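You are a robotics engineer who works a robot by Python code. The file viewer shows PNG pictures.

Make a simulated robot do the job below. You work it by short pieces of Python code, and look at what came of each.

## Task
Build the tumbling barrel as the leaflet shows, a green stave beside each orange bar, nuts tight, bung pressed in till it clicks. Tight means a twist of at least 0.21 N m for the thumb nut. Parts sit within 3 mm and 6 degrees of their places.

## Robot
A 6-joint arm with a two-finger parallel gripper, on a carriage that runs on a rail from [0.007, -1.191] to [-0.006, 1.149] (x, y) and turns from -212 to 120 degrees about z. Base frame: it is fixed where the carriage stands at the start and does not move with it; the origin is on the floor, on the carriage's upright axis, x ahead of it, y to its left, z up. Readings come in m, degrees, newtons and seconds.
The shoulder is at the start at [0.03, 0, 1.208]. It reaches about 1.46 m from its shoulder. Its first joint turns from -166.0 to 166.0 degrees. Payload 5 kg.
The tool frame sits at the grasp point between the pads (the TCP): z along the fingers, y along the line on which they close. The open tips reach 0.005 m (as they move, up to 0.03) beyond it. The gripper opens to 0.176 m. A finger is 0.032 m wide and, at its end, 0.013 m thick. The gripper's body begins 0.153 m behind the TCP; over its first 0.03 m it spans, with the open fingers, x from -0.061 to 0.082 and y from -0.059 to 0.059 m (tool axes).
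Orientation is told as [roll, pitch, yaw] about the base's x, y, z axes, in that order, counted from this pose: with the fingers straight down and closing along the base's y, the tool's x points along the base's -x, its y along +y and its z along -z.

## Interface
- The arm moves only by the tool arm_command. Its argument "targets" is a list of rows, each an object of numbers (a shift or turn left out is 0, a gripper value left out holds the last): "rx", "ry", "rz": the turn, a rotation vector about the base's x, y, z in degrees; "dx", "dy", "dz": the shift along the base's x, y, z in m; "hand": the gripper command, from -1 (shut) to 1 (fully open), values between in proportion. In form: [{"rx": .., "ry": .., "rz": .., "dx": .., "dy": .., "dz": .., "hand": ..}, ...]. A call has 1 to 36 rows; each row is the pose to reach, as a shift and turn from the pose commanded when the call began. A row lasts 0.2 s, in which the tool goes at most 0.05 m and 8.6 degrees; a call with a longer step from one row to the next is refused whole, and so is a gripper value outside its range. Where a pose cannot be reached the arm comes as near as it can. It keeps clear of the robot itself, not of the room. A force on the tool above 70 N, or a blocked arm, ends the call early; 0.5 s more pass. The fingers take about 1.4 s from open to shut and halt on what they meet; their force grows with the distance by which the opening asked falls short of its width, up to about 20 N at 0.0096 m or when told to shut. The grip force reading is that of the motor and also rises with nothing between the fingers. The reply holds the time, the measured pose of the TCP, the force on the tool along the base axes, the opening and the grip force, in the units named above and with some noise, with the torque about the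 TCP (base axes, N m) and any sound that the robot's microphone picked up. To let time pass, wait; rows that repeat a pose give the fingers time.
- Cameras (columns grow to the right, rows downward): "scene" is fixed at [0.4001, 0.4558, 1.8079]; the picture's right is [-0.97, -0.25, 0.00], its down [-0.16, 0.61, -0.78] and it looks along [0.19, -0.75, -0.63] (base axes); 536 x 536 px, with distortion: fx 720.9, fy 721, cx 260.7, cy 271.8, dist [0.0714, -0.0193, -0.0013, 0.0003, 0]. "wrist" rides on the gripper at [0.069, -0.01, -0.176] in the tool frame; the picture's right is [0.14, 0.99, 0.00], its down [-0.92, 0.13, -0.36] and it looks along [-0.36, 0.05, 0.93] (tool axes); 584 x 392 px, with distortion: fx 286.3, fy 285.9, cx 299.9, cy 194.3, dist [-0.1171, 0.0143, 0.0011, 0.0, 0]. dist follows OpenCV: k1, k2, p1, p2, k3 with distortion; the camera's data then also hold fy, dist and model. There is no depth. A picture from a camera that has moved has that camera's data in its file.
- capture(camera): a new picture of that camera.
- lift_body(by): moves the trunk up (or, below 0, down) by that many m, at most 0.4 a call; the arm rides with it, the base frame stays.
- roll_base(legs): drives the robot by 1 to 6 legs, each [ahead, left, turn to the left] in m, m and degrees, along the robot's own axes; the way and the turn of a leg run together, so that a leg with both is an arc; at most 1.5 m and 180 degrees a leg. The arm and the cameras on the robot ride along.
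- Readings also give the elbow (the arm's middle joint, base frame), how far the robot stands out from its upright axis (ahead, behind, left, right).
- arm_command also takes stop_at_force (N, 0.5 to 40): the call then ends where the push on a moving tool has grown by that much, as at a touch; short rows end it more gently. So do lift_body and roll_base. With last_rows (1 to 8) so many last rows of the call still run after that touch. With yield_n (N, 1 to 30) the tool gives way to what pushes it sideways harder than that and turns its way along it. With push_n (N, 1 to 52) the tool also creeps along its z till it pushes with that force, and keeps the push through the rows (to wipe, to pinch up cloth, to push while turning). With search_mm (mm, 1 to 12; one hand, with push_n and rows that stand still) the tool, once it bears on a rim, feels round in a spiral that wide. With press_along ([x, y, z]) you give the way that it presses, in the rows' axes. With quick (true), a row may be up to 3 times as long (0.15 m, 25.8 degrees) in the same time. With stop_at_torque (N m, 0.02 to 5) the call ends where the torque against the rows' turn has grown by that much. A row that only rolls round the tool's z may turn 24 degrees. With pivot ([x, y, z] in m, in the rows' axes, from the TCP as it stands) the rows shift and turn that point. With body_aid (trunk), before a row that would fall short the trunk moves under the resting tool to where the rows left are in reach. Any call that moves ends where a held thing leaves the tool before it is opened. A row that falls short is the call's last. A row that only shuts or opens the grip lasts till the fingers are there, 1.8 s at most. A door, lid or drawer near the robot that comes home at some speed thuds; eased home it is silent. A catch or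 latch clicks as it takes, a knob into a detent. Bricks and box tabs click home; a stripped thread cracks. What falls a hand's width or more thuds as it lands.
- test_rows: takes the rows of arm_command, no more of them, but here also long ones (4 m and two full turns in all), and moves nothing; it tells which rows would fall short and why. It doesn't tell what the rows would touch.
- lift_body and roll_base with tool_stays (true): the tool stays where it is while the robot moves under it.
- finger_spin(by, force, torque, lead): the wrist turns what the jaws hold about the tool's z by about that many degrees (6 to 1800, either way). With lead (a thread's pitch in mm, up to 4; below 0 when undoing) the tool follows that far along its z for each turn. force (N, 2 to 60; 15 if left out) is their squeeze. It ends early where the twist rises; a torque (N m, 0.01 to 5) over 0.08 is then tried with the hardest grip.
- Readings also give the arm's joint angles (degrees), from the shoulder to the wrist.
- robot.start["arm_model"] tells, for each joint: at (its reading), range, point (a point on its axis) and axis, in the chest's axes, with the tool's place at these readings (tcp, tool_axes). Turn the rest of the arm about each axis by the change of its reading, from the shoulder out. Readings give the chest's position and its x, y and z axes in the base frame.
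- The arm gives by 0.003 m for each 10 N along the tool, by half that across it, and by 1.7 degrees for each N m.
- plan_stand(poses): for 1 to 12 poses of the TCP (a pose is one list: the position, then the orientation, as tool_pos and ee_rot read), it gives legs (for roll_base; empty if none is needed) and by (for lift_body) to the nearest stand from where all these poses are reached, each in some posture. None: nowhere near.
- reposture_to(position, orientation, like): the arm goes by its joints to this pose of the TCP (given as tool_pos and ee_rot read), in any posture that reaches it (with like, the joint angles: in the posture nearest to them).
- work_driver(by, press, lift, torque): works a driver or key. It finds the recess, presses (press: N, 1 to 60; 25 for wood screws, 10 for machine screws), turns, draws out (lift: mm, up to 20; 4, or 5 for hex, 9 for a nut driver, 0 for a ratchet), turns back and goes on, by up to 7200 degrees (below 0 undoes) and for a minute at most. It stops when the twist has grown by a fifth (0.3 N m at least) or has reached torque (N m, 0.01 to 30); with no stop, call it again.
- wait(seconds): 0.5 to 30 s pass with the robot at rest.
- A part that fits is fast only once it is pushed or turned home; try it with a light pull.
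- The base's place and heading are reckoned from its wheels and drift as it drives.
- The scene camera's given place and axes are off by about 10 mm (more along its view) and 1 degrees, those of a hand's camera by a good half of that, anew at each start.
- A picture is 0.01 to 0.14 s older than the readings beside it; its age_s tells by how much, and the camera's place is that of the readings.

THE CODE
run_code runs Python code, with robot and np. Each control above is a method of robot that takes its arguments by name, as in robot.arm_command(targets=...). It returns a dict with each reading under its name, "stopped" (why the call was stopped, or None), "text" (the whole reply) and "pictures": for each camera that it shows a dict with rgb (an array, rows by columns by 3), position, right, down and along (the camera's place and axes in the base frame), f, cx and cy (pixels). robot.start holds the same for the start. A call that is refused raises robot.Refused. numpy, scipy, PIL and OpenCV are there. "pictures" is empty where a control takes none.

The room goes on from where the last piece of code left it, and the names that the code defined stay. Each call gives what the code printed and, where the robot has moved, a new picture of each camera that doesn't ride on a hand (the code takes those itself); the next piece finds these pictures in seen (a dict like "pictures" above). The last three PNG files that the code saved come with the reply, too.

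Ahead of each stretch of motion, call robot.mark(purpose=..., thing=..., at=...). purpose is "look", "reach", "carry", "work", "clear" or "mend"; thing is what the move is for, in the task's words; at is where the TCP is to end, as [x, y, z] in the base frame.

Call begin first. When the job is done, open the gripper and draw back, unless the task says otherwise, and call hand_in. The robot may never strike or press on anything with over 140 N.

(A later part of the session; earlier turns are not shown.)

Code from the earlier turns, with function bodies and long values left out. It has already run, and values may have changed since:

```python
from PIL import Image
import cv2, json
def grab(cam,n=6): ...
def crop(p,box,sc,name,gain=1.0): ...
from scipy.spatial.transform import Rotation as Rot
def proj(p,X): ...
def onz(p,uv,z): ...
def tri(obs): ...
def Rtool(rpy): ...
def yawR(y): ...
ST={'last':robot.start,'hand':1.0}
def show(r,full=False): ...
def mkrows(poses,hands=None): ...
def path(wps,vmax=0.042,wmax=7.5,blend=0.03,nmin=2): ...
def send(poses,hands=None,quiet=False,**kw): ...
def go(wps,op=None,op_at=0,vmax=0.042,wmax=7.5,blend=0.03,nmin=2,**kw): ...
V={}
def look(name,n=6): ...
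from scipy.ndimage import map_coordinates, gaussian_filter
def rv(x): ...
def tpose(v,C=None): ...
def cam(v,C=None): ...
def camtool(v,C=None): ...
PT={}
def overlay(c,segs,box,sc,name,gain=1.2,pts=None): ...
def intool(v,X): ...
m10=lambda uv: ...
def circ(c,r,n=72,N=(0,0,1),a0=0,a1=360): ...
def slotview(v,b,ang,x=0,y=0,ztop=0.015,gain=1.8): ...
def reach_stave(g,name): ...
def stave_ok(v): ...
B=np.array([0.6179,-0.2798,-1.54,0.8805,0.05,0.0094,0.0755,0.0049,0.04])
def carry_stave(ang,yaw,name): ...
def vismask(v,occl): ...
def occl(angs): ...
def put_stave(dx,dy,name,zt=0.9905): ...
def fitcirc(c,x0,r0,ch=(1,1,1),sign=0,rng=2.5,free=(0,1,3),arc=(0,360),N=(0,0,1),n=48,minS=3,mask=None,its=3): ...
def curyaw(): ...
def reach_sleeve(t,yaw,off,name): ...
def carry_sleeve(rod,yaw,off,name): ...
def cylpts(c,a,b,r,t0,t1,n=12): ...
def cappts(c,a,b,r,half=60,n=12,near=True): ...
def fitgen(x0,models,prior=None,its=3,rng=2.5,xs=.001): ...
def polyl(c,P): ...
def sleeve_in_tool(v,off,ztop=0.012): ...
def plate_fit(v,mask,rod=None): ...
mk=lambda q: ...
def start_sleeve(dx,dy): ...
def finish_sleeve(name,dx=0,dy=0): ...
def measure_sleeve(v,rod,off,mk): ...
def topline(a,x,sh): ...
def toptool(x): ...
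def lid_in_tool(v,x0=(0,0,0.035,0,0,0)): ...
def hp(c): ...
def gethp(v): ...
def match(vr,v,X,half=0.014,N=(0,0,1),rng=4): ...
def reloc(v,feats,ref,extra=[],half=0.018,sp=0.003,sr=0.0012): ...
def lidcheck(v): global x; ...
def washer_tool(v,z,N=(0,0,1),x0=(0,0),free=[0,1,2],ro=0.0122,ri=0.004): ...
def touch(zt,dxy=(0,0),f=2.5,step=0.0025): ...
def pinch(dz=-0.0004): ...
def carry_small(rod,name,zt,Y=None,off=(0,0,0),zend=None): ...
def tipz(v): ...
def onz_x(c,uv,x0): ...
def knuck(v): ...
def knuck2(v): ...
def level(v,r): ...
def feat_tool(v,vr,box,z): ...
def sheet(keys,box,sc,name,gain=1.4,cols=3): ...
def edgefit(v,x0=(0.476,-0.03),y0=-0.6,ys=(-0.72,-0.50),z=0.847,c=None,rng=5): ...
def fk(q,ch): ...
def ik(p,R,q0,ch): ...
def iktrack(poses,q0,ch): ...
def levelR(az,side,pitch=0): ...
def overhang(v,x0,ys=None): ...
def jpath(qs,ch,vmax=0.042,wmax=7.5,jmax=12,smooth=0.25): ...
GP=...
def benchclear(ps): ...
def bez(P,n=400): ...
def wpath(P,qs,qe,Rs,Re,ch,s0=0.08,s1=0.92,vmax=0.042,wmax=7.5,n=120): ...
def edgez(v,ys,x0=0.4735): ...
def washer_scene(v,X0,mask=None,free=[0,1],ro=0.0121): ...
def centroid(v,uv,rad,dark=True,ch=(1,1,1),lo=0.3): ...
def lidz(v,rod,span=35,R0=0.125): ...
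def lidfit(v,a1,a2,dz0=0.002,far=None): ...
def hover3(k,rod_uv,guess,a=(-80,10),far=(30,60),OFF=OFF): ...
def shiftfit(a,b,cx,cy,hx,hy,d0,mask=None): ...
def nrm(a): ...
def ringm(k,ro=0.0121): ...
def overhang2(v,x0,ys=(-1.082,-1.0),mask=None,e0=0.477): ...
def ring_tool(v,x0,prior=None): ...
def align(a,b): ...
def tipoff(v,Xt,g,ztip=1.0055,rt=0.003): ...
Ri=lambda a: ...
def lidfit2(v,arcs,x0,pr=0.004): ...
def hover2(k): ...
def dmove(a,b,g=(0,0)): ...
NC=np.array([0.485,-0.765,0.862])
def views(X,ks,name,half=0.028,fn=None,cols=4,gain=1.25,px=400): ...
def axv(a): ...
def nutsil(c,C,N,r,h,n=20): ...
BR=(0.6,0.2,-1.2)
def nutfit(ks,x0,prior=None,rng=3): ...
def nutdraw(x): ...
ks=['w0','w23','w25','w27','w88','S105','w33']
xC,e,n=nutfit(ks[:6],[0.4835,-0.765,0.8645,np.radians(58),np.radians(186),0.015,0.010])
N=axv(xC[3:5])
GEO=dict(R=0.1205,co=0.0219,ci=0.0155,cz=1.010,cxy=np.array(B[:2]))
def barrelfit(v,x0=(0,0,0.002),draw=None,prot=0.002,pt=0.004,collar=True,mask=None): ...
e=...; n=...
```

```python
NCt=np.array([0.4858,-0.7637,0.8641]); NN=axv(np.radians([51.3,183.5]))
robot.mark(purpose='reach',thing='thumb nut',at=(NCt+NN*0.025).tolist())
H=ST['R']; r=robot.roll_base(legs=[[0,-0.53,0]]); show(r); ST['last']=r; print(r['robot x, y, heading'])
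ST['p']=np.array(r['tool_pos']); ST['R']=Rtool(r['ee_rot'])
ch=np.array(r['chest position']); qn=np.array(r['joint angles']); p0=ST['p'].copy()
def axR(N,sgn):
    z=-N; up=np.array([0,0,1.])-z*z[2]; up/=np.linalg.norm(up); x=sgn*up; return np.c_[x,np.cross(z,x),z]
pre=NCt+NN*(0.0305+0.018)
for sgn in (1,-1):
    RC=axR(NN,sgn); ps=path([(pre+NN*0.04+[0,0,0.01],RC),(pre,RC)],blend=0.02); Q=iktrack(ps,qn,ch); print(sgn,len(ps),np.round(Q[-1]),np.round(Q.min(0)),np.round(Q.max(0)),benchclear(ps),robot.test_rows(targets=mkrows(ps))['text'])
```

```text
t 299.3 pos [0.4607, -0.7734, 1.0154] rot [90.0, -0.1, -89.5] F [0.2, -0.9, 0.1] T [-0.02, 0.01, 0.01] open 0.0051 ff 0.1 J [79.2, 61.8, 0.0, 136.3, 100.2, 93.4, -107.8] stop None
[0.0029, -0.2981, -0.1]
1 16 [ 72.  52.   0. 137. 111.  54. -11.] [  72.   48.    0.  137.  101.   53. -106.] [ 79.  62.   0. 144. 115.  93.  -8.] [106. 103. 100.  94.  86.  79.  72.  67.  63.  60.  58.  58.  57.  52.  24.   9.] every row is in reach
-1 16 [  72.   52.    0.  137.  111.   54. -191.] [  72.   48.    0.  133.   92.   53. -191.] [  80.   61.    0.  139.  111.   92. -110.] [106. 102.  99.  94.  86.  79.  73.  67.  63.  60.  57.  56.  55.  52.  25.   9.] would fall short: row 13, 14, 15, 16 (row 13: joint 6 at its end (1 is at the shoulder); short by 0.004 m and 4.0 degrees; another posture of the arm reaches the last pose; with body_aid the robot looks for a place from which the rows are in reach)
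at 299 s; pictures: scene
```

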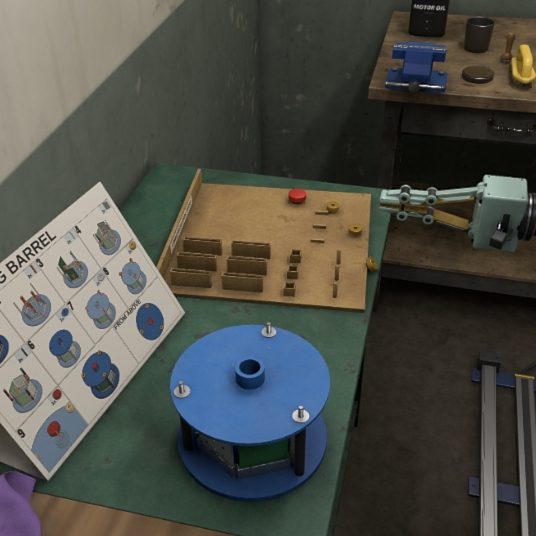

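```python
RC=axR(NN,1)
r=go([(pre+NN*0.04+[0,0,0.01],RC),(pre+NN*0.012,RC),(pre,RC)],op=0.043,blend=0.015); look('w106',8); V['S106']=grab('scene',8)
crop(V['w106'],(0,0,584,392),2,'a.png',1.1)
x,e,n=nutfit(['w106'],xC,prior=lambda y:np.r_[(y[:3]-xC[:3])/0.004,(y[3:5]-xC[3:5])/0.02,(y[5:]-xC[5:])/0.0002],rng=5); print(x[:3],np.degrees(x[3:5]),x[5:],e,n,intool('w106',x[:3]))
views(x[:3],['w106'],'b.png',half=0.04,fn=nutdraw(x),cols=1,px=800)
```

```text
t 303.1 pos [0.4482, -0.7653, 0.8934] rot [-0.3, 51.2, -177.0] F [0.4, 0.4, 1.0] T [0.0, 0.02, -0.01] open 0.0427 ff 0.1 J [72.5, 51.9, 0.0, 137.2, 111.1, 54.0, -10.6] stop None
    {"joints allow a turn about the tool's z of": [180.0, -160.0]}
    err mm [ 0.1803  0.7107 -1.0243]
[ 0.4848 -0.766   0.8706] [ 51.3626 183.0463] [0.0144 0.0091] 0.2 [46] [0.005  0.0005 0.0441]
at 303 s; pictures: scene, a.png, b.png
```

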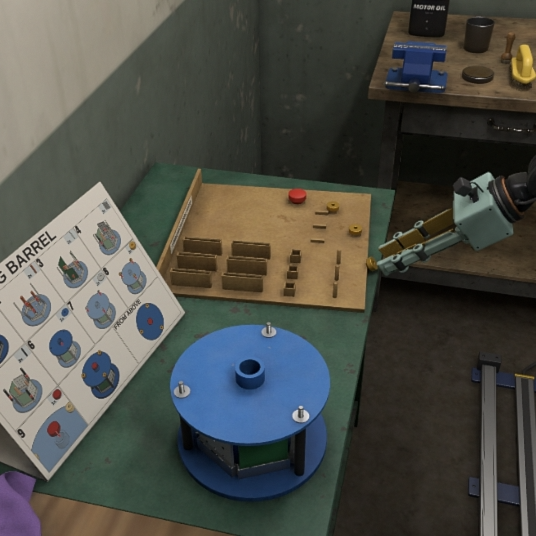

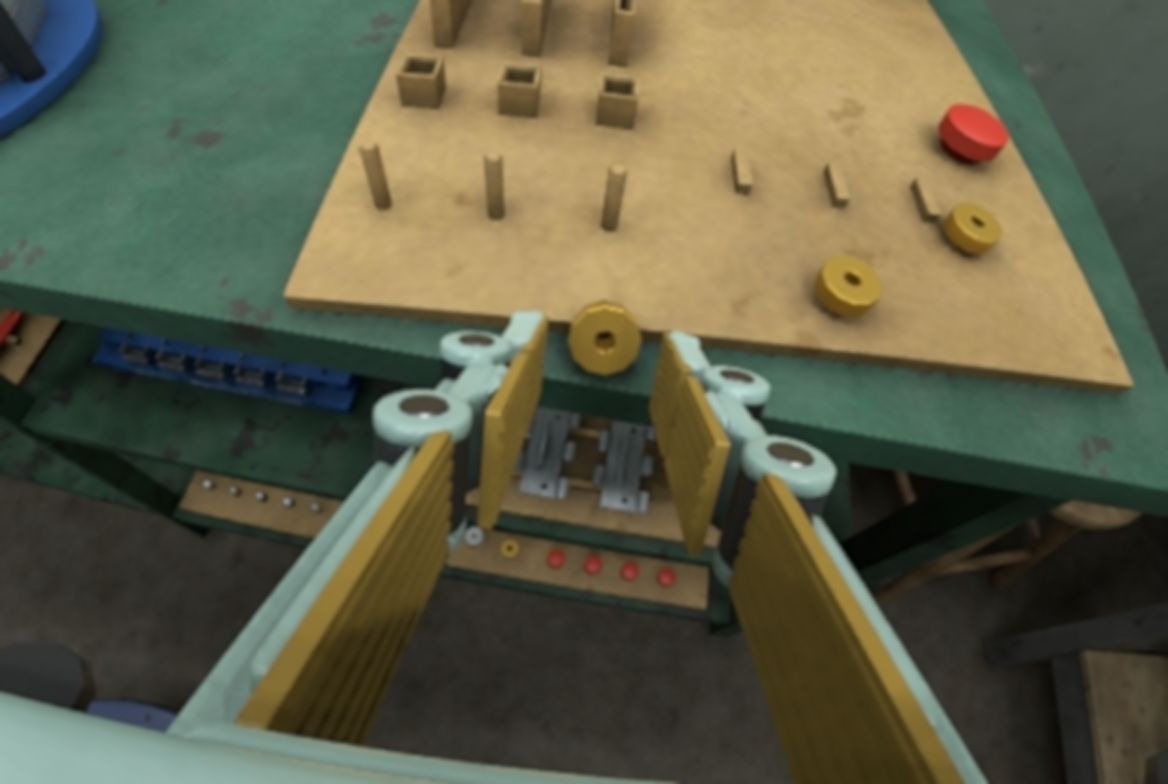

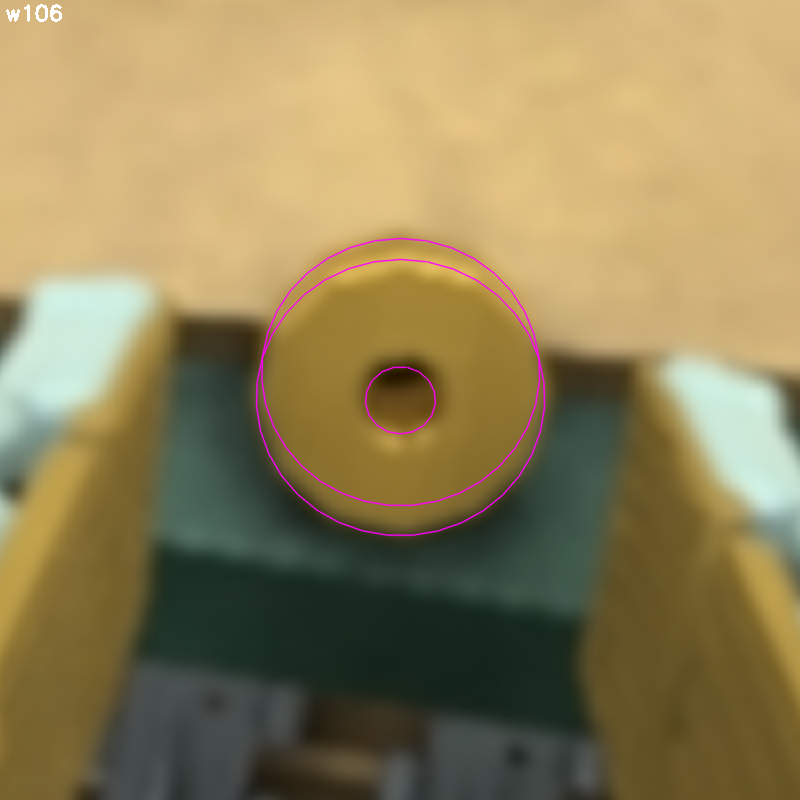

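```python
R=ST['R']; p0=ST['p'].copy()
steps=[(0.6,0.003),(1,0.007),(1,0.0115),(1,0.015),(1,0.018),(1,0.020),(1,0.0215),(1,0.023),(1,0.024)]
r=send([(p0+R@np.array([0.0042*a,0.0005*a,z]),R) for a,z in steps],stop_at_force=2.5); look('w107',8); V['S107']=grab('scene',8)
def nut_tool(v,x0,pz=0.002,fixN=True,r_=0.0145,h=0.0091):
    ct=camtool(v); x0=np.array(x0,float); nn=lambda x:-nrm(x[3:5])
    def sil(x):
        P,T=nutsil(ct,x[:3],nn(x),r_,h); k=np.abs(P0[:,1]-x0[1])<0.0125; return P[k],T[k]
    P0=nutsil(ct,x0[:3],nn(x0),r_,h)[0]
    x,e,n=fitgen(x0,[(ct,sil,BR,0,6),(ct,lambda x:circ(x[:3],0.0038,24,nn(x)),(1,1,0),0,6)],prior=lambda y:np.r_[(y[2]-x0[2])/pz,(y[3:]-x0[3:])/0.02],rng=4,its=5,xs=[.001]*3+[.05]*2)
    def dr(c): return [circ(x[:3],r_,36,nn(x),a1=370)[0],circ(x[:3]-nn(x)*h,r_,36,nn(x),a1=370)[0],circ(x[:3],0.0038,18,nn(x),a1=380)[0]]
    overlay(ct,dr(ct),(260,140,340,220),10,'b.png',1.2); return x,e,n
zt=0.046-(R.T@(np.array(r['tool_pos'])-np.array(V['w106']['tp'])))[2]; print(zt)
xt,e,n=nut_tool('w107',[0,0,zt,0,0],pz=0.0005); print(xt,e,n); crop(V['S107'],(350,240,400,285),16,'c.png',1.2)
```

```text
t 305.4 pos [0.4701, -0.7665, 0.881] rot [-0.3, 51.2, -176.9] F [0.6, -0.1, -0.6] T [0.02, 0.02, 0.0] open 0.0427 ff 0.0 J [70.2, 53.0, 0.0, 135.9, 113.3, 54.3, -10.4] stop None
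    {"joints allow a turn about the tool's z of": [180.0, -160.0]}
    err mm [ 0.7332 -1.294  -1.6963]
0.0212446170592196
[-0.0002 -0.0013  0.0213 -0.0149 -0.001 ] 0.3 [28, 24]
at 305 s; pictures: scene, b.png, c.png
```

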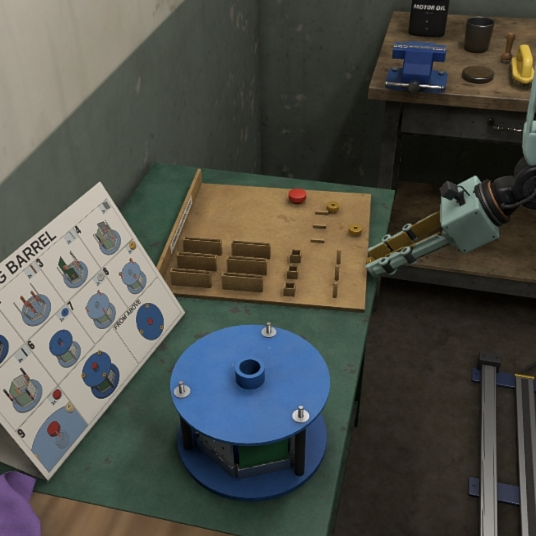

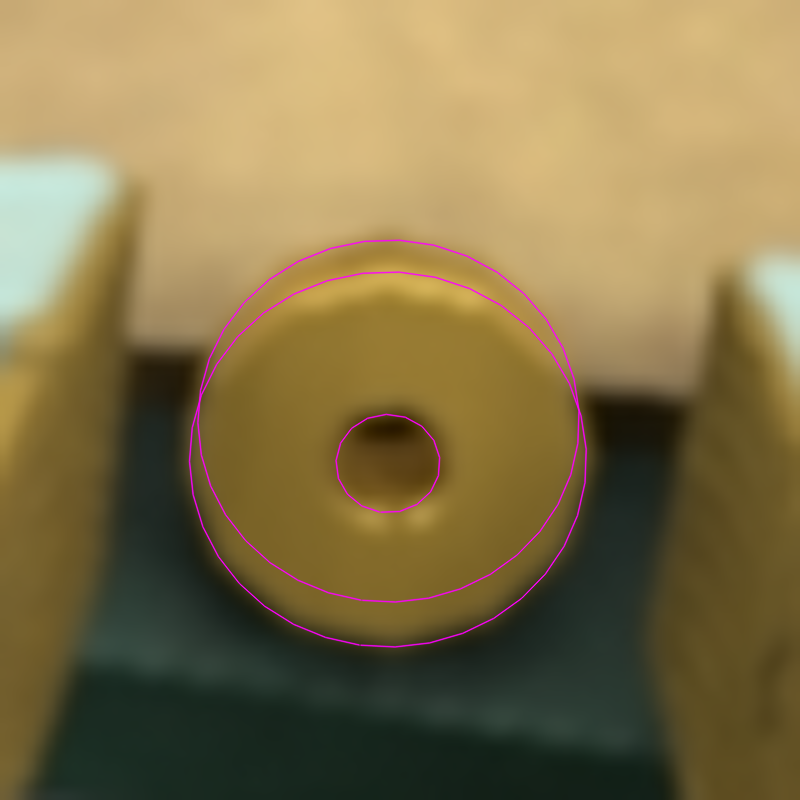

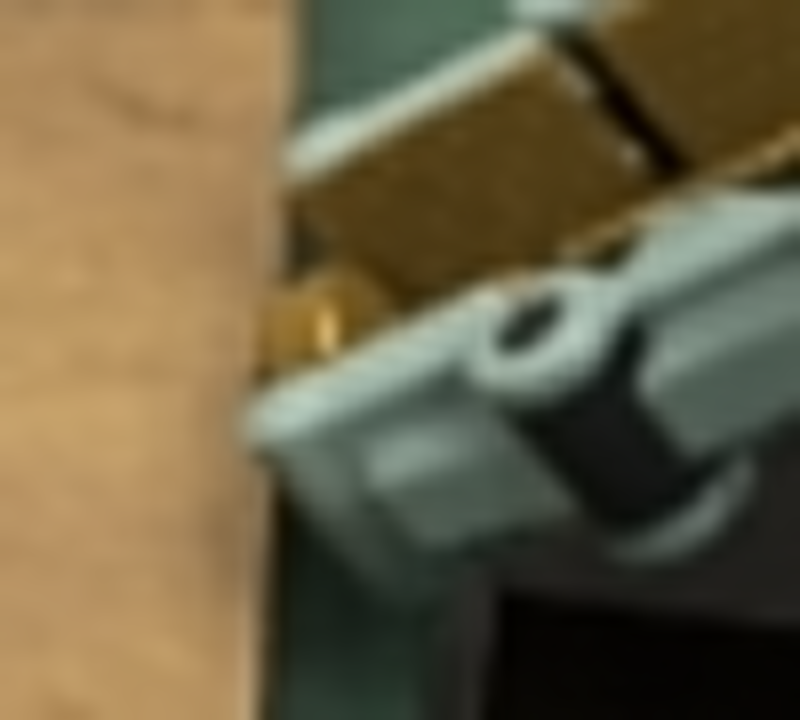

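```python
R=ST['R']; p0=ST['p'].copy(); q=p0+R@np.array([0,-0.0011,0.0005])
r=send([(q,R),(q,R)],[None,-1.0]); look('w108',6); xt,e,n=nut_tool('w108',[0,0,zt,0,0],pz=0.0005); print(xt,e,n)
if 0.027<r['opening']<0.032:
    robot.mark(purpose='carry',thing='thumb nut',at=[0.615,-0.383,1.04])
    r=send([(q+NN*0.002+[0,0,0.002],R),(q+NN*0.005+[0,0,0.008],R)]); look('w109',8); xt,e,n=nut_tool('w109',[0,0,zt,0,0],pz=0.0005); print(xt,e,n); crop(V['w109'],(260,140,340,220),10,'a.png',1.2)
```

```text
t 306.4 pos [0.4686, -0.7656, 0.8824] rot [-0.2, 51.2, -176.9] F [0.0, 1.0, -0.7] T [0.0, 0.02, 0.0] open 0.028 ff 20.0 J [70.1, 53.0, 0.0, 136.1, 113.4, 54.3, -10.6] stop None
    {"joints allow a turn about the tool's z of": [180.0, -160.0]}
    err mm [-1.0891 -1.5157  0.0164]
[ 0.     -0.0003  0.0212 -0.0341 -0.0004] 0.27 [25, 24]
t 307.3 pos [0.4655, -0.7651, 0.8935] rot [-0.2, 51.1, -176.9] F [-0.4, -0.8, 0.2] T [0.02, 0.02, -0.01] open 0.028 ff 19.5 J [70.6, 51.8, 0.0, 136.6, 112.5, 53.9, -9.7] stop None
    {"joints allow a turn about the tool's z of": [180.0, -160.0]}
    err mm [-0.2942 -0.7775 -0.0098]
[-0.0001 -0.0004  0.0213 -0.0102 -0.0006] 0.41 [27, 23]
at 307 s; pictures: scene, b.png, a.png
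```

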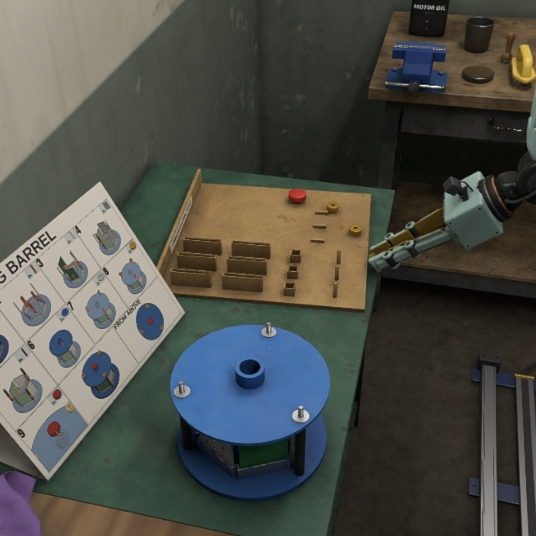

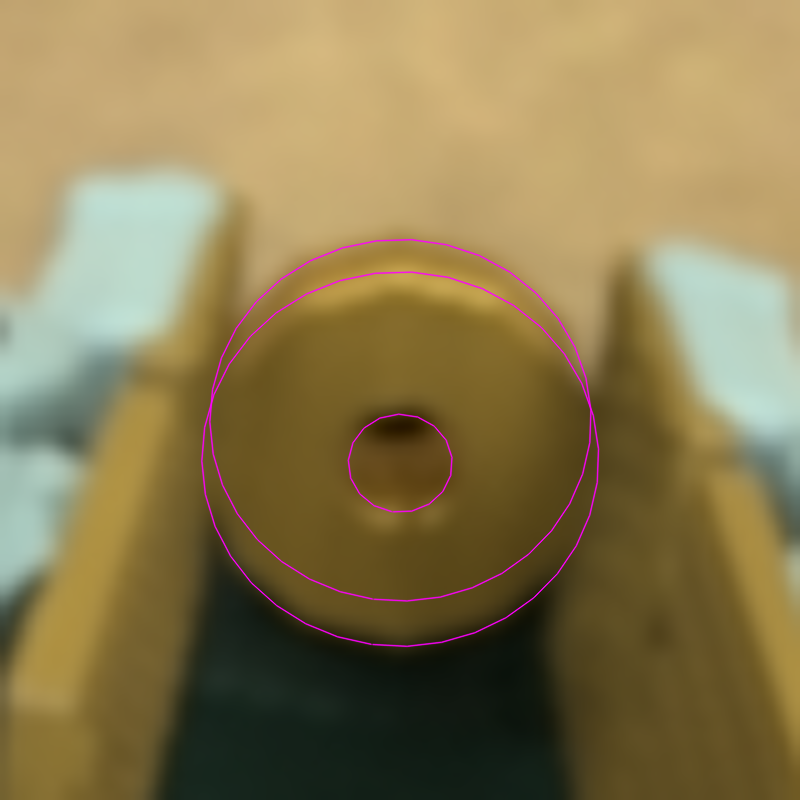

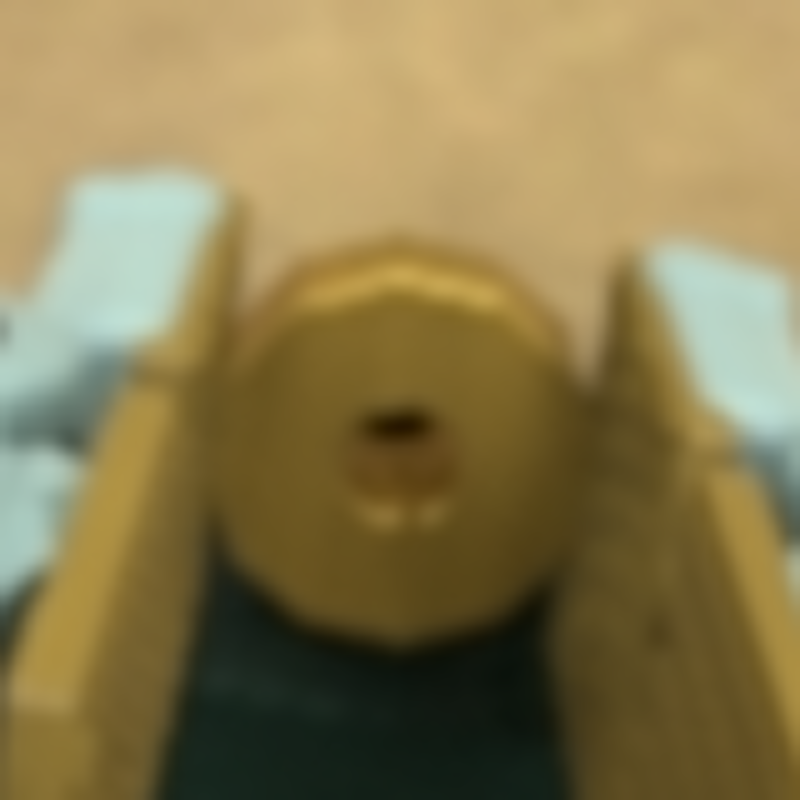

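```python
ch=np.array(ST['last']['chest position']); qn=np.array(ST['last']['joint angles']); R=ST['R']; p0=ST['p'].copy()
Y=yawR(95); t=np.r_[PT['rod3'][:2],1.054]
qa,_=ik(p0,R,qn,ch); qe,e=ik(t,Y,[8,30,0,115,0,35,-103],ch); print(qe,e)
P=bez([p0,p0+[0,0,0.16],[0.54,-0.70,1.14],t+[0,-0.05,0.10],t+[0,0,0.05],t])
ps,Q=wpath(P,qa,qe,R,Y,ch,s0=0.05,s1=0.85,wmax=12)
print(len(ps)); print(np.round(Q)); print(np.round([np.r_[p,(p+GP@R_.T)[:,2].min()] for p,R_ in ps],3))
print(robot.test_rows(targets=mkrows(ps))['text'])
```

```text
[   8.508    25.4658    0.      125.1502    0.0075   29.3816 -103.5068] 1.392913562270337e-09
26
[[  70.   50.    0.  137.  112.   54.  -10.]
 [  70.   47.    0.  138.  109.   53.  -12.]
 [  70.   44.    0.  137.  104.   52.  -17.]
 [  69.   41.    0.  136.   98.   51.  -22.]
 [  68.   38.    0.  135.   93.   50.  -26.]
 [  66.   36.    0.  134.   88.   49.  -31.]
 [  64.   34.    0.  133.   83.   48.  -35.]
 [  62.   32.    0.  132.   78.   47.  -38.]
 [  59.   30.    0.  131.   73.   46.  -42.]
 [  57.   28.    0.  130.   69.   44.  -46.]
 [  54.   27.    0.  129.   64.   43.  -50.]
 [  50.   25.    0.  128.   59.   42.  -54.]
 [  47.   24.    0.  128.   54.   41.  -58.]
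 [  44.   23.    0.  127.   50.   40.  -62.]
 [  40.   22.    0.  126.   45.   39.  -66.]
 [  37.   22.    0.  126.   42.   39.  -69.]
 [  33.   21.    0.  126.   37.   37.  -73.]
 [  30.   21.    0.  125.   32.   36.  -77.]
 [  26.   20.    0.  125.   27.   35.  -81.]
 [  23.   20.    0.  125.   23.   34.  -85.]
 [  20.   20.    0.  125.   18.   33.  -89.]
 [  16.   21.    0.  125.   12.   32.  -94.]
 [  14.   21.    0.  125.    7.   31.  -97.]
 [  11.   22.    0.  126.    2.   30. -102.]
 [   9.   24.    0.  125.    0.   29. -104.]
 [   9.   25.    0.  125.    0.   29. -104.]]
[[ 0.466 -0.764  0.91   0.874]
 [ 0.469 -0.761  0.943  0.905]
 [ 0.474 -0.755  0.972  0.931]
 [ 0.48  -0.747  0.996  0.951]
 [ 0.487 -0.736  1.017  0.969]
 [ 0.494 -0.724  1.035  0.985]
 [ 0.502 -0.709  1.051  1.   ]
 [ 0.511 -0.693  1.065  1.014]
 [ 0.52  -0.676  1.077  1.026]
 [ 0.529 -0.656  1.088  1.038]
 [ 0.537 -0.637  1.096  1.048]
 [ 0.546 -0.616  1.104  1.056]
 [ 0.554 -0.595  1.11   1.061]
 [ 0.562 -0.575  1.114  1.066]
 [ 0.569 -0.554  1.117  1.07 ]
 [ 0.576 -0.533  1.119  1.073]
 [ 0.583 -0.513  1.12   1.076]
 [ 0.589 -0.493  1.119  1.077]
 [ 0.594 -0.475  1.118  1.078]
 [ 0.599 -0.457  1.115  1.077]
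 [ 0.604 -0.441  1.111  1.075]
 [ 0.607 -0.426  1.106  1.07 ]
 [ 0.61  -0.414  1.1    1.064]
 [ 0.612 -0.402  1.092  1.057]
 [ 0.615 -0.386  1.07   1.036]
 [ 0.615 -0.383  1.054  1.021]]
would fall short: row 18, 19, 20, 21, 22, 23, 24, 25, 26 (row 18: joint 3 at its end (1 is at the shoulder); short by 0.013 m and 210.0 degrees; another posture of the arm reaches the last pose; with body_aid the robot looks for a place from which the rows are in reach)
at 307 s; pictures: scene
```

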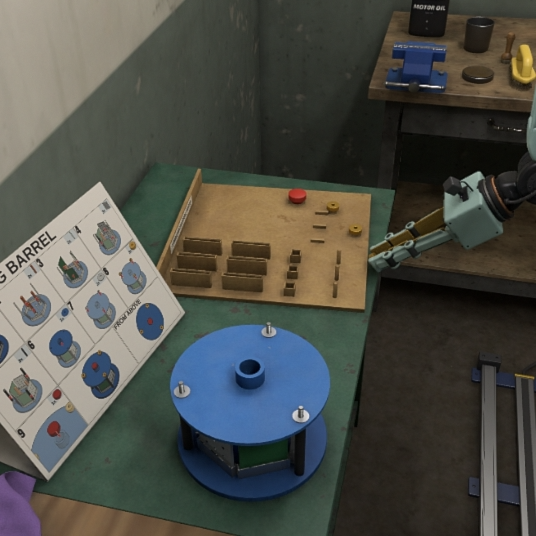

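```python
def mkrows(poses,hands=None):
    rows=[]; prev=np.zeros(3)
    for i,(p,R) in enumerate(poses):
        d=np.array(p)-ST['p']; w=Rot.from_matrix(R@ST['R'].T).as_rotvec(degrees=True); a=np.linalg.norm(w)
        if a>1e-6: w=min([w*(a+360*k)/a for k in (0,-1,1,-2)],key=lambda c:np.linalg.norm(c-prev))
        prev=w; row=dict(dx=float(d[0]),dy=float(d[1]),dz=float(d[2]),rx=float(w[0]),ry=float(w[1]),rz=float(w[2]))
        if hands is not None and hands[i] is not None: row['hand']=float(hands[i])
        rows.append(row)
    return rows
ps=ps[:-1]+[(t+[0,0,0.005],Y),(t,Y)]
rows=mkrows(ps); W_=np.array([[q['rx'],q['ry'],q['rz']] for q in rows]); print(np.round(np.linalg.norm(np.diff(W_,axis=0),axis=1),1),W_[-1])
tt=robot.test_rows(targets=rows)['text']; print(tt)
if 'every row' in tt:
    robot.mark(purpose='carry',thing='thumb nut',at=(t-[0,0,0.01]).tolist())
    r=send(ps,quick=True); look('w110',10); V['S110']=grab('scene',10)
    Tf,x,e,n=barrelfit('w110',draw='a.png'); print(np.round(x[:3]*1e3,2),np.round(np.degrees(x[3:]),2),e,n)
    xt,e,n=nut_tool('w110',[0,0,zt,0,0],pz=0.0005); print(xt,e,n,'rod in tool',intool('w110',Tf(PT['rod3'])))
    crop(V['S110'],(243,290,293,340),16,'c.png',1.2)
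```

```text
[ 6.4 11.5 11.5 11.5 11.5 11.6 11.6 11.6 11.6 11.6 11.6 11.6 11.6 11.7 11.8 11.9 12.  12.2 12.5 13.  13.7 14.8 16.7 13.6  3.9  0. ] [ -96.375  -111.8487  214.5458]
every row is in reach
t 313.1 pos [0.6153, -0.3834, 1.053] rot [-0.2, -0.1, 94.6] F [-0.8, 0.6, 0.3] T [-0.03, 0.06, 0.0] open 0.028 ff 20.0 J [9.0, 25.5, 0.0, 125.5, 0.3, 28.9, -103.6] stop None
    {"joints allow a turn about the tool's z of": [270.0, -70.0]}
    err mm [ 0.2251 -0.0632 -1.    ]
[ 0.34  0.35 -1.7 ] [-0.01  0.01 -0.  ] 0.1 [45]
[-0.0002 -0.0003  0.0216  0.0014 -0.0022] 0.4 [28, 24] rod in tool [-0.0018 -0.0015  0.0484]
at 313 s; pictures: scene, a.png, b.png, c.png
```

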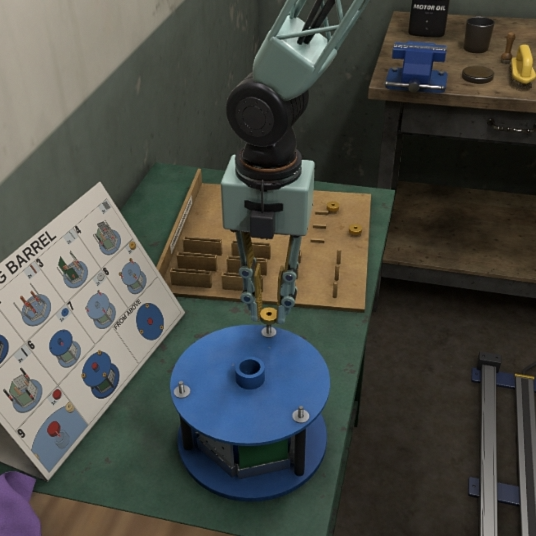

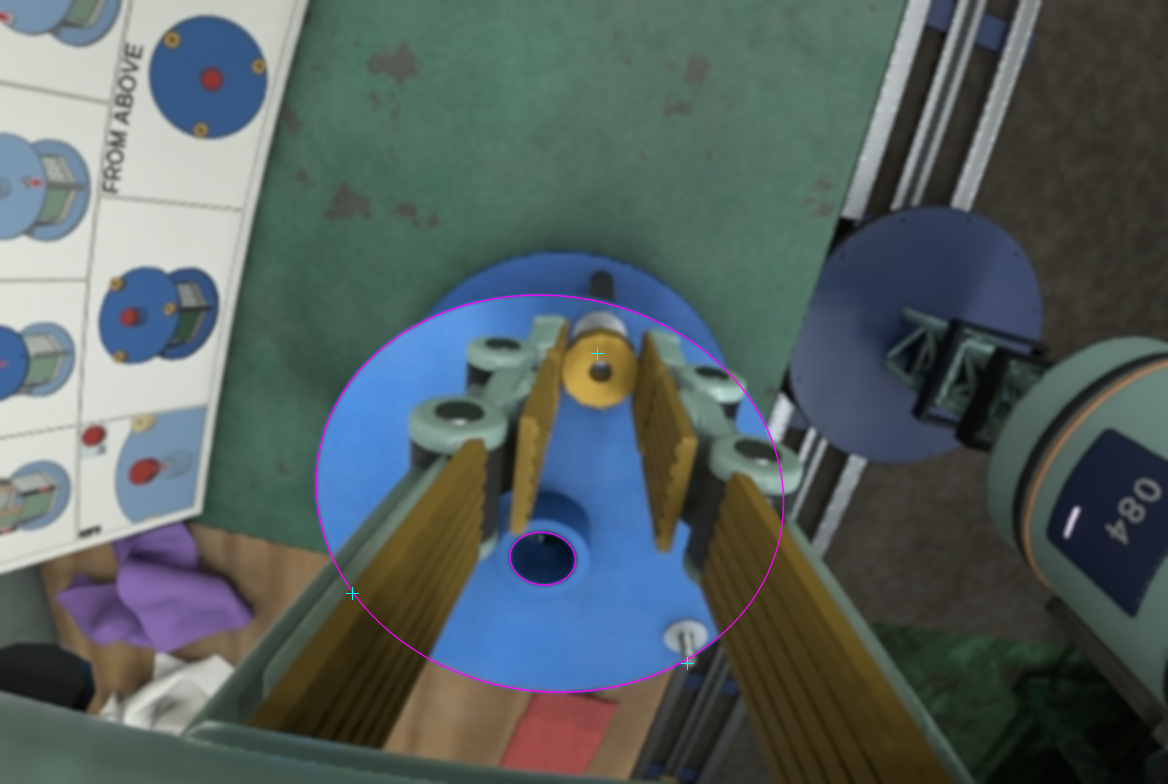

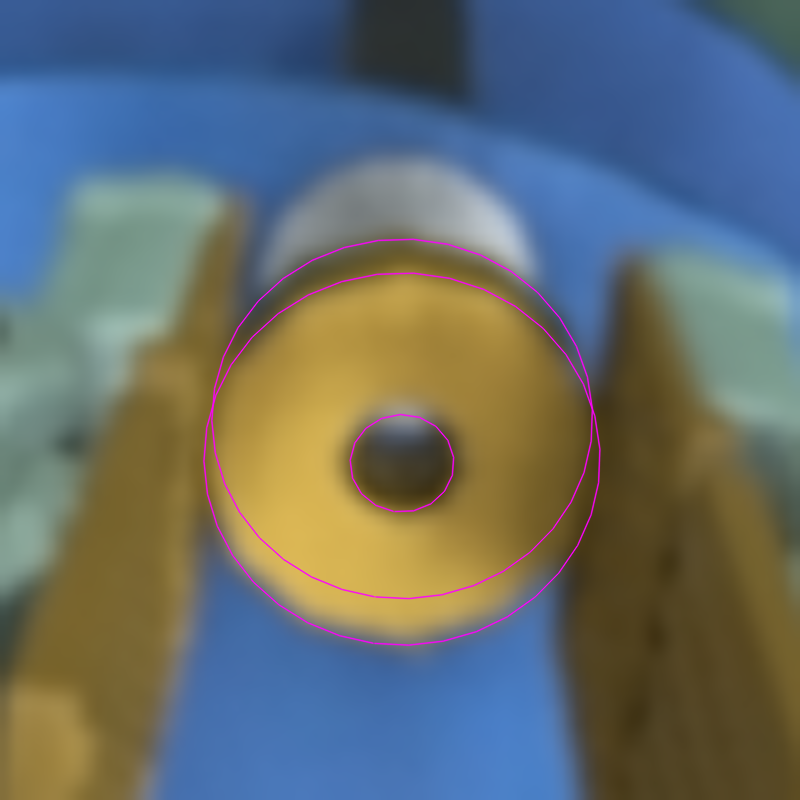

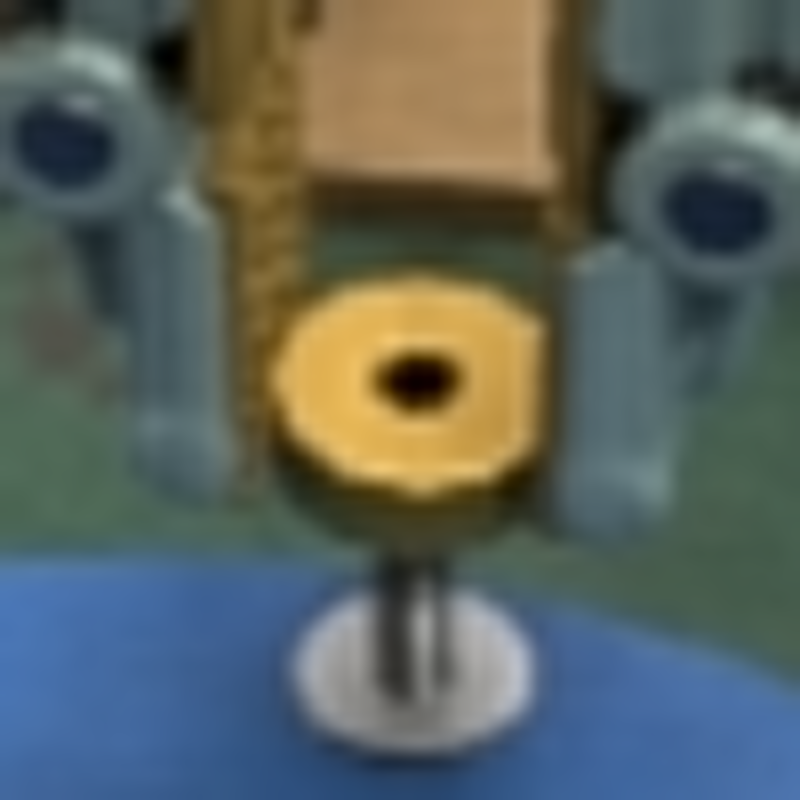

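```python
def camfix(v,x):
    c=dict(cam(v)); tp,tR=tpose(v); Rx=rv(x[3:]).T
    c['position']=Rx@(np.array(c['position'])-tp-x[:3])+tp
    for k in ('right','down','along'): c[k]=Rx@np.array(c[k])
    return c
def nutalign(k,rod,gs,washer=True,x0=(0,0,-0.001),scene=True,ztop=None):
    v='w'+k; Tf,x,e,n=barrelfit(v,x0=x0); cw=camfix(v,x); cS=cam('S'+k); tp,tR=tpose(v)
    xt,e2,n2=nut_tool(v,[0,0,ztop or zt,0,0],pz=0.0005); uw=proj(camtool(v),xt[:3])[0]
    inv=lambda P:rv(x[3:]).T@(P-tp-x[:3])+tp
    Xk=inv(tp+tR@xt[:3]); print('barrel',np.round(x[:3]*1e3,2),e,n,'nut by wrist',Xk)
    X=Xk
    if scene:
        us=centroid('S'+k,proj(cS,Xk)[0] if gs is None else gs,(4.2,3.2)); X,res=tri([(cS,us),(cw,uw)]); print('nut tri',X,res,'in tool',intool(v,Tf(X)))
    if washer:
        Wz=0.987; fn=lambda y:circ(np.r_[y,Wz],0.012,60); un=proj(camtool(v),xt[:3]+[0,0,0.009])[0]
        y,e,n=fitgen(PT[rod][:2],[(cw,fn,(1,0.3,0),0,8,lambda q:(np.linalg.norm(q-un,axis=1)>22.5)&(q[:,1]<un[1]))],rng=2.5,its=4); print('washer',y,e,n,'washer-nut mm',(y-X[:2])*1e3)
    d=PT[rod]-X; print('rod-nut mm',d*1e3); return d,X,x
d,X,x=nutalign('110','rod3',None)
for s_ in ('S105','S96'):
    cS=cam(s_)
    for k in ('rod1','rod2','rod3'):
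        y,e,n=fitgen(PT[k][:2],[(cS,lambda y:circ(np.r_[y,0.987],0.0121,48,(0,0,1)),(1,0.3,0),0,10,lambda q:q[:,1]>proj(cS,np.r_[PT[k][:2],0.987])[0,1]-3)],rng=2,its=4); print(s_,k,(y-PT[k][:2])*1e3,e,n,(onz(cS,centroid(s_,proj(cS,PT[k])[0],(3,2.1),dark=False),1.0055)[0]-PT[k])*1e3)
    break
```

```text
barrel [ 0.46  0.48 -2.03] 0.1 [45] nut by wrist [ 0.6137 -0.3852  1.0325]
nut tri [ 0.6136 -0.3832  1.0269] [0.0003, 0.0003] in tool [-0.0022 -0.0003  0.0272]
washer [ 0.6144 -0.3848] 0.09 [22] washer-nut mm [ 0.764  -1.6401]
rod-nut mm [  1.4762  -0.165  -21.4568]
S105 rod1 [ 0.1765 -0.1277] 0.09 [32] [ 0.5356 -0.6396 -0.0791]
S105 rod2 [-0.1766 -1.1749] 0.1 [30] [-0.1244 -0.5405 -0.0404]
S105 rod3 [ 0.0054 -0.7707] 0.1 [33] [-0.0242 -0.0571  0.0341]
at 313 s; pictures: b.png
```

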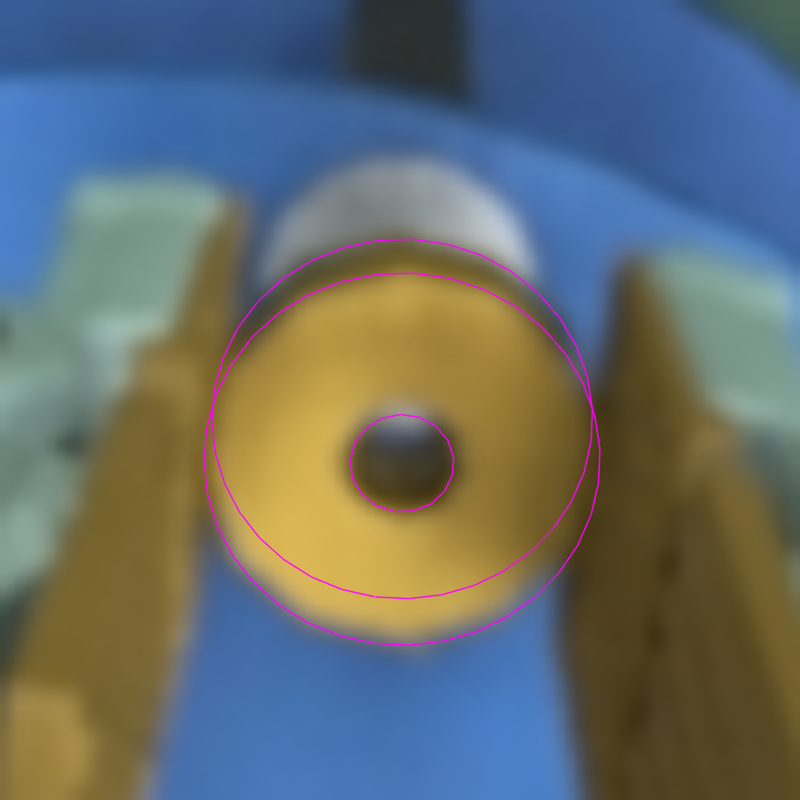

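```python
zt=0.0255; PT['rod3']=np.array([0.6149,-0.3841,1.0052])
R=ST['R']; p0=ST['p'].copy()
r=send([(p0+[0.0008,-0.0006,-0.002],R),(p0+[0.0013,-0.0010,-0.0045],R)]); look('w111',10); V['S111']=grab('scene',10)
d,X,x=nutalign('111','rod3',None); crop(V['S111'],(243,290,293,340),16,'c.png',1.2)
```

```text
t 314.0 pos [0.6156, -0.3866, 1.0483] rot [-0.2, -0.1, 94.6] F [-0.7, 0.1, -0.8] T [-0.01, -0.04, 0.0] open 0.028 ff 20.0 J [9.2, 25.9, 0.0, 125.4, 0.4, 28.5, -103.8] stop None
    {"joints allow a turn about the tool's z of": [270.0, -70.0]}
    err mm [-0.7749 -2.2632 -1.2   ]
barrel [ 0.47  1.08 -2.48] 0.1 [43] nut by wrist [ 0.6149 -0.3865  1.025 ]
nut tri [ 0.6151 -0.3854  1.0223] [0.0004, 0.0004] in tool [-0.0024 -0.0005  0.0283]
washer [ 0.6149 -0.3841] nan [0] washer-nut mm [-0.172   1.3372]
rod-nut mm [ -0.172    1.3372 -17.0664]
at 314 s; pictures: scene, b.png, c.png
```

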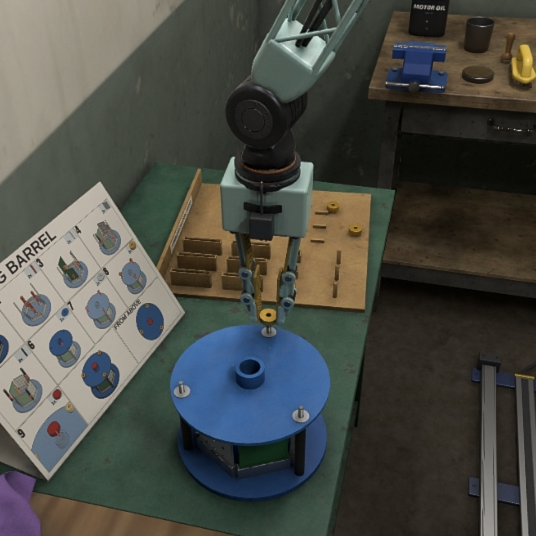

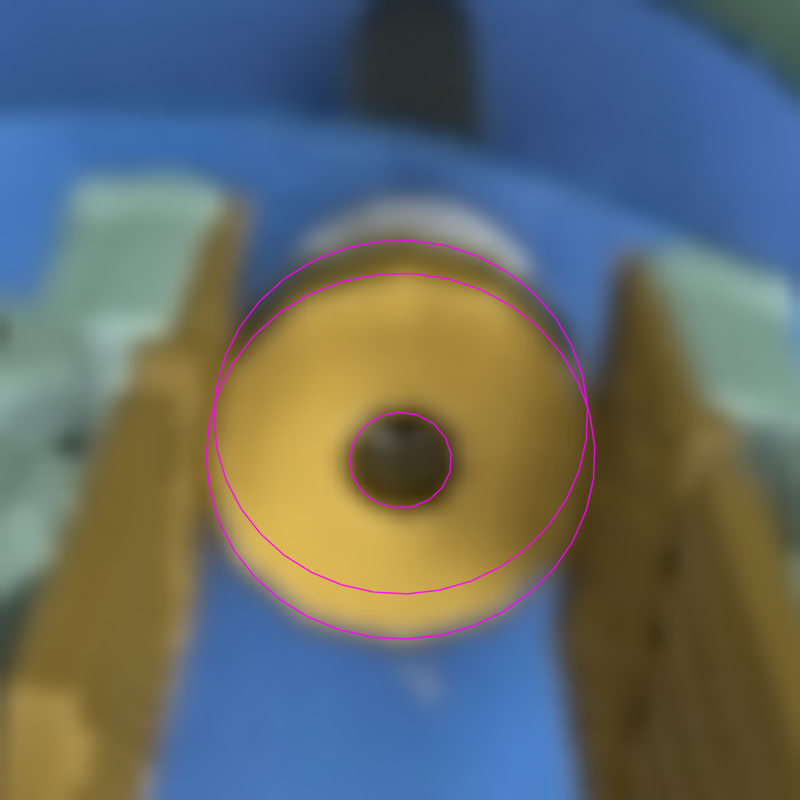

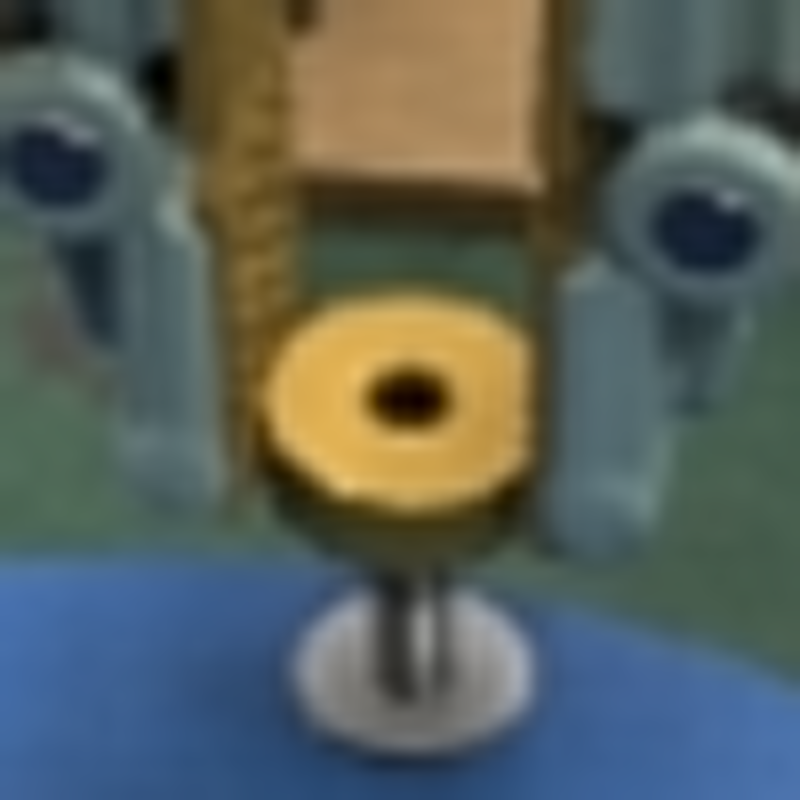

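```python
R=ST['R']; p0=ST['p'].copy()
r=send([(p0+[-0.0001,0.0009,-z],R) for z in (0.0005,0.0015,0.0025,0.0035,0.0045,0.0055,0.0065)],stop_at_force=3); look('w112',10); V['S112']=grab('scene',10)
d,X,x=nutalign('112','rod3',None,washer=False); crop(V['S112'],(243,290,293,340),16,'c.png',1.2)
```

```text
t 315.6 pos [0.6156, -0.3831, 1.0427] rot [-0.2, -0.1, 94.6] F [0.6, 1.0, -0.6] T [0.01, 0.01, -0.02] open 0.028 ff 19.8 J [9.0, 26.4, 0.0, 125.6, 0.3, 27.8, -103.6] stop None
    {"joints allow a turn about the tool's z of": [270.0, -70.0]}
    err mm [-0.6749  0.3368 -0.3   ]
barrel [ 1.66  1.1  -1.4 ] 0.1 [44] nut by wrist [ 0.6148 -0.3844  1.0191]
nut tri [ 0.6149 -0.3835  1.0168] [0.0003, 0.0003] in tool [-0.0022 -0.0004  0.0278]
rod-nut mm [  0.0059  -0.5817 -11.5523]
at 316 s; pictures: scene, b.png, c.png
```

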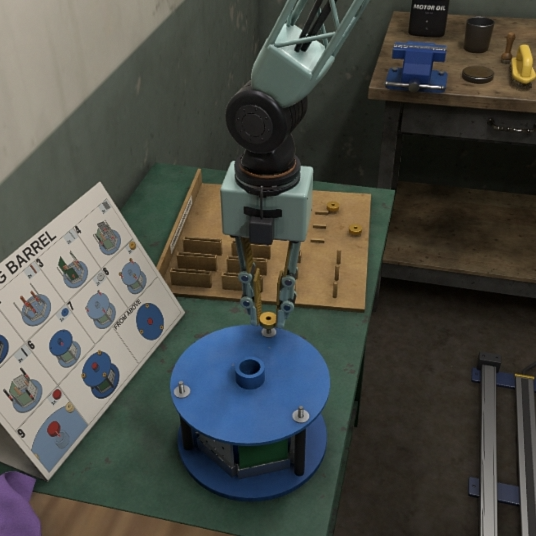

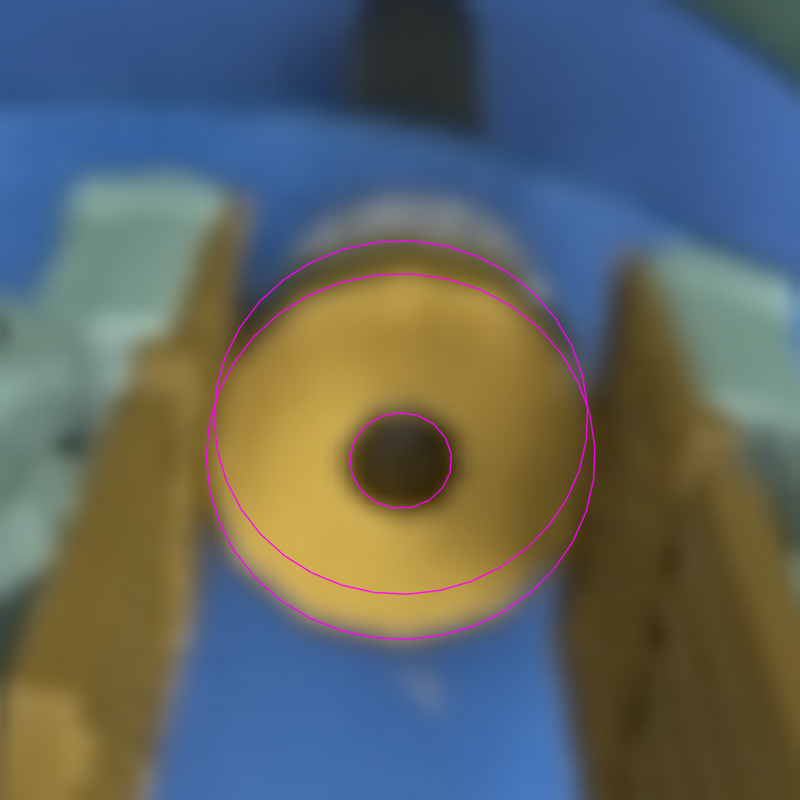

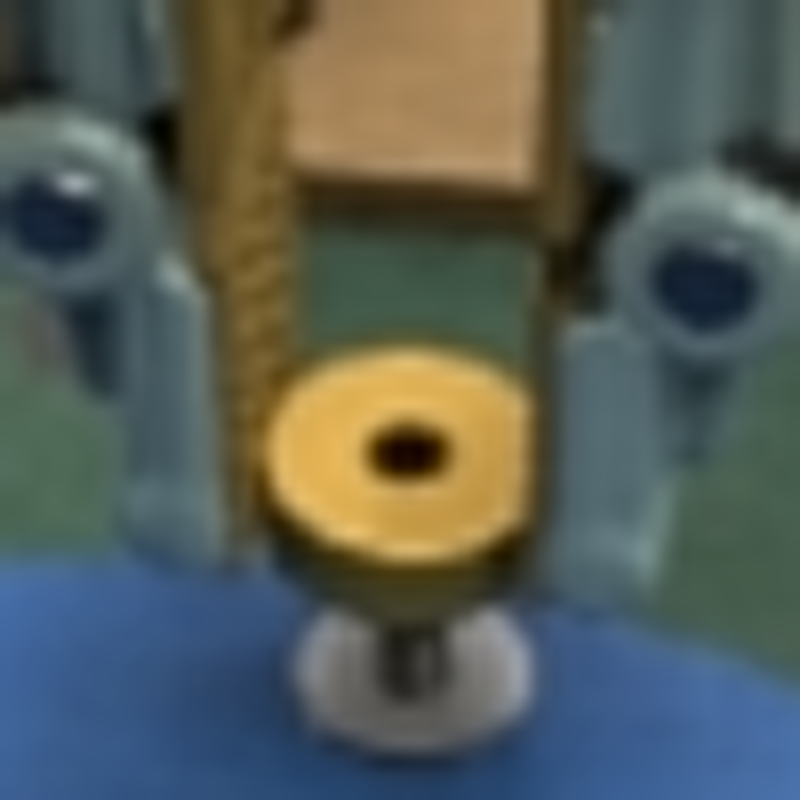

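```python
R=ST['R']; p0=ST['p'].copy()
r=send([(p0+[0,-0.0002,-0.001*(i+1)],R) for i in range(8)],stop_at_force=3.5); print(r['text']); look('w113',10); V['S113']=grab('scene',10)
d,X,x=nutalign('113','rod3',None,washer=False); crop(V['S113'],(243,290,293,340),16,'c.png',1.2)
```

```text
t 317.4 pos [0.6161, -0.3853, 1.0354] rot [-0.1, -0.1, 94.6] F [-0.7, 0.3, -0.3] T [0.02, 0.04, -0.01] open 0.028 ff 19.2 J [9.1, 27.0, 0.0, 125.8, 0.3, 27.1, -103.6] stop None
    {"joints allow a turn about the tool's z of": [270.0, -70.0]}
    err mm [-0.1749 -1.6632  0.4   ]
t: 317.4
tool_pos: [0.6161, -0.3853, 1.0354]
ee_rot: [-0.1, -0.1, 94.6]
force: [-0.7, 0.3, -0.3]
wrist_torque: [0.02, 0.04, -0.01]
opening: 0.028
finger_force: 19.2
joint angles: [9.1, 27.0, 0.0, 125.8, 0.3, 27.1, -103.6]
elbow: [0.3615, -0.349, 1.766]
joints allow a turn about the tool's z of: [270.0, -70.0]
trunk travel left (down, up): [-0.175, 0.175]
robot x, y, heading: [0.0029, -0.2986, -0.1]
stands out: [0.675, 0.247, 1.677, 1.124]
chest position: [0.0014, -0.2959, 1.2076]
chest axes: [[1.0, 0.0074, 0.0], [-0.0074, 1.0, 0.0], [0.0, 0.0, 1.0]]
barrel [ 0.07  1.69 -1.04] 0.1 [38] nut by wrist [ 0.6148 -0.3851  1.012 ]
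nut tri [ 0.6149 -0.3843  1.0097] [0.0003, 0.0003] in tool [-0.002  -0.0005  0.0277]
rod-nut mm [ 0.0069  0.1573 -4.5338]
at 317 s; pictures: scene, b.png, c.png
```

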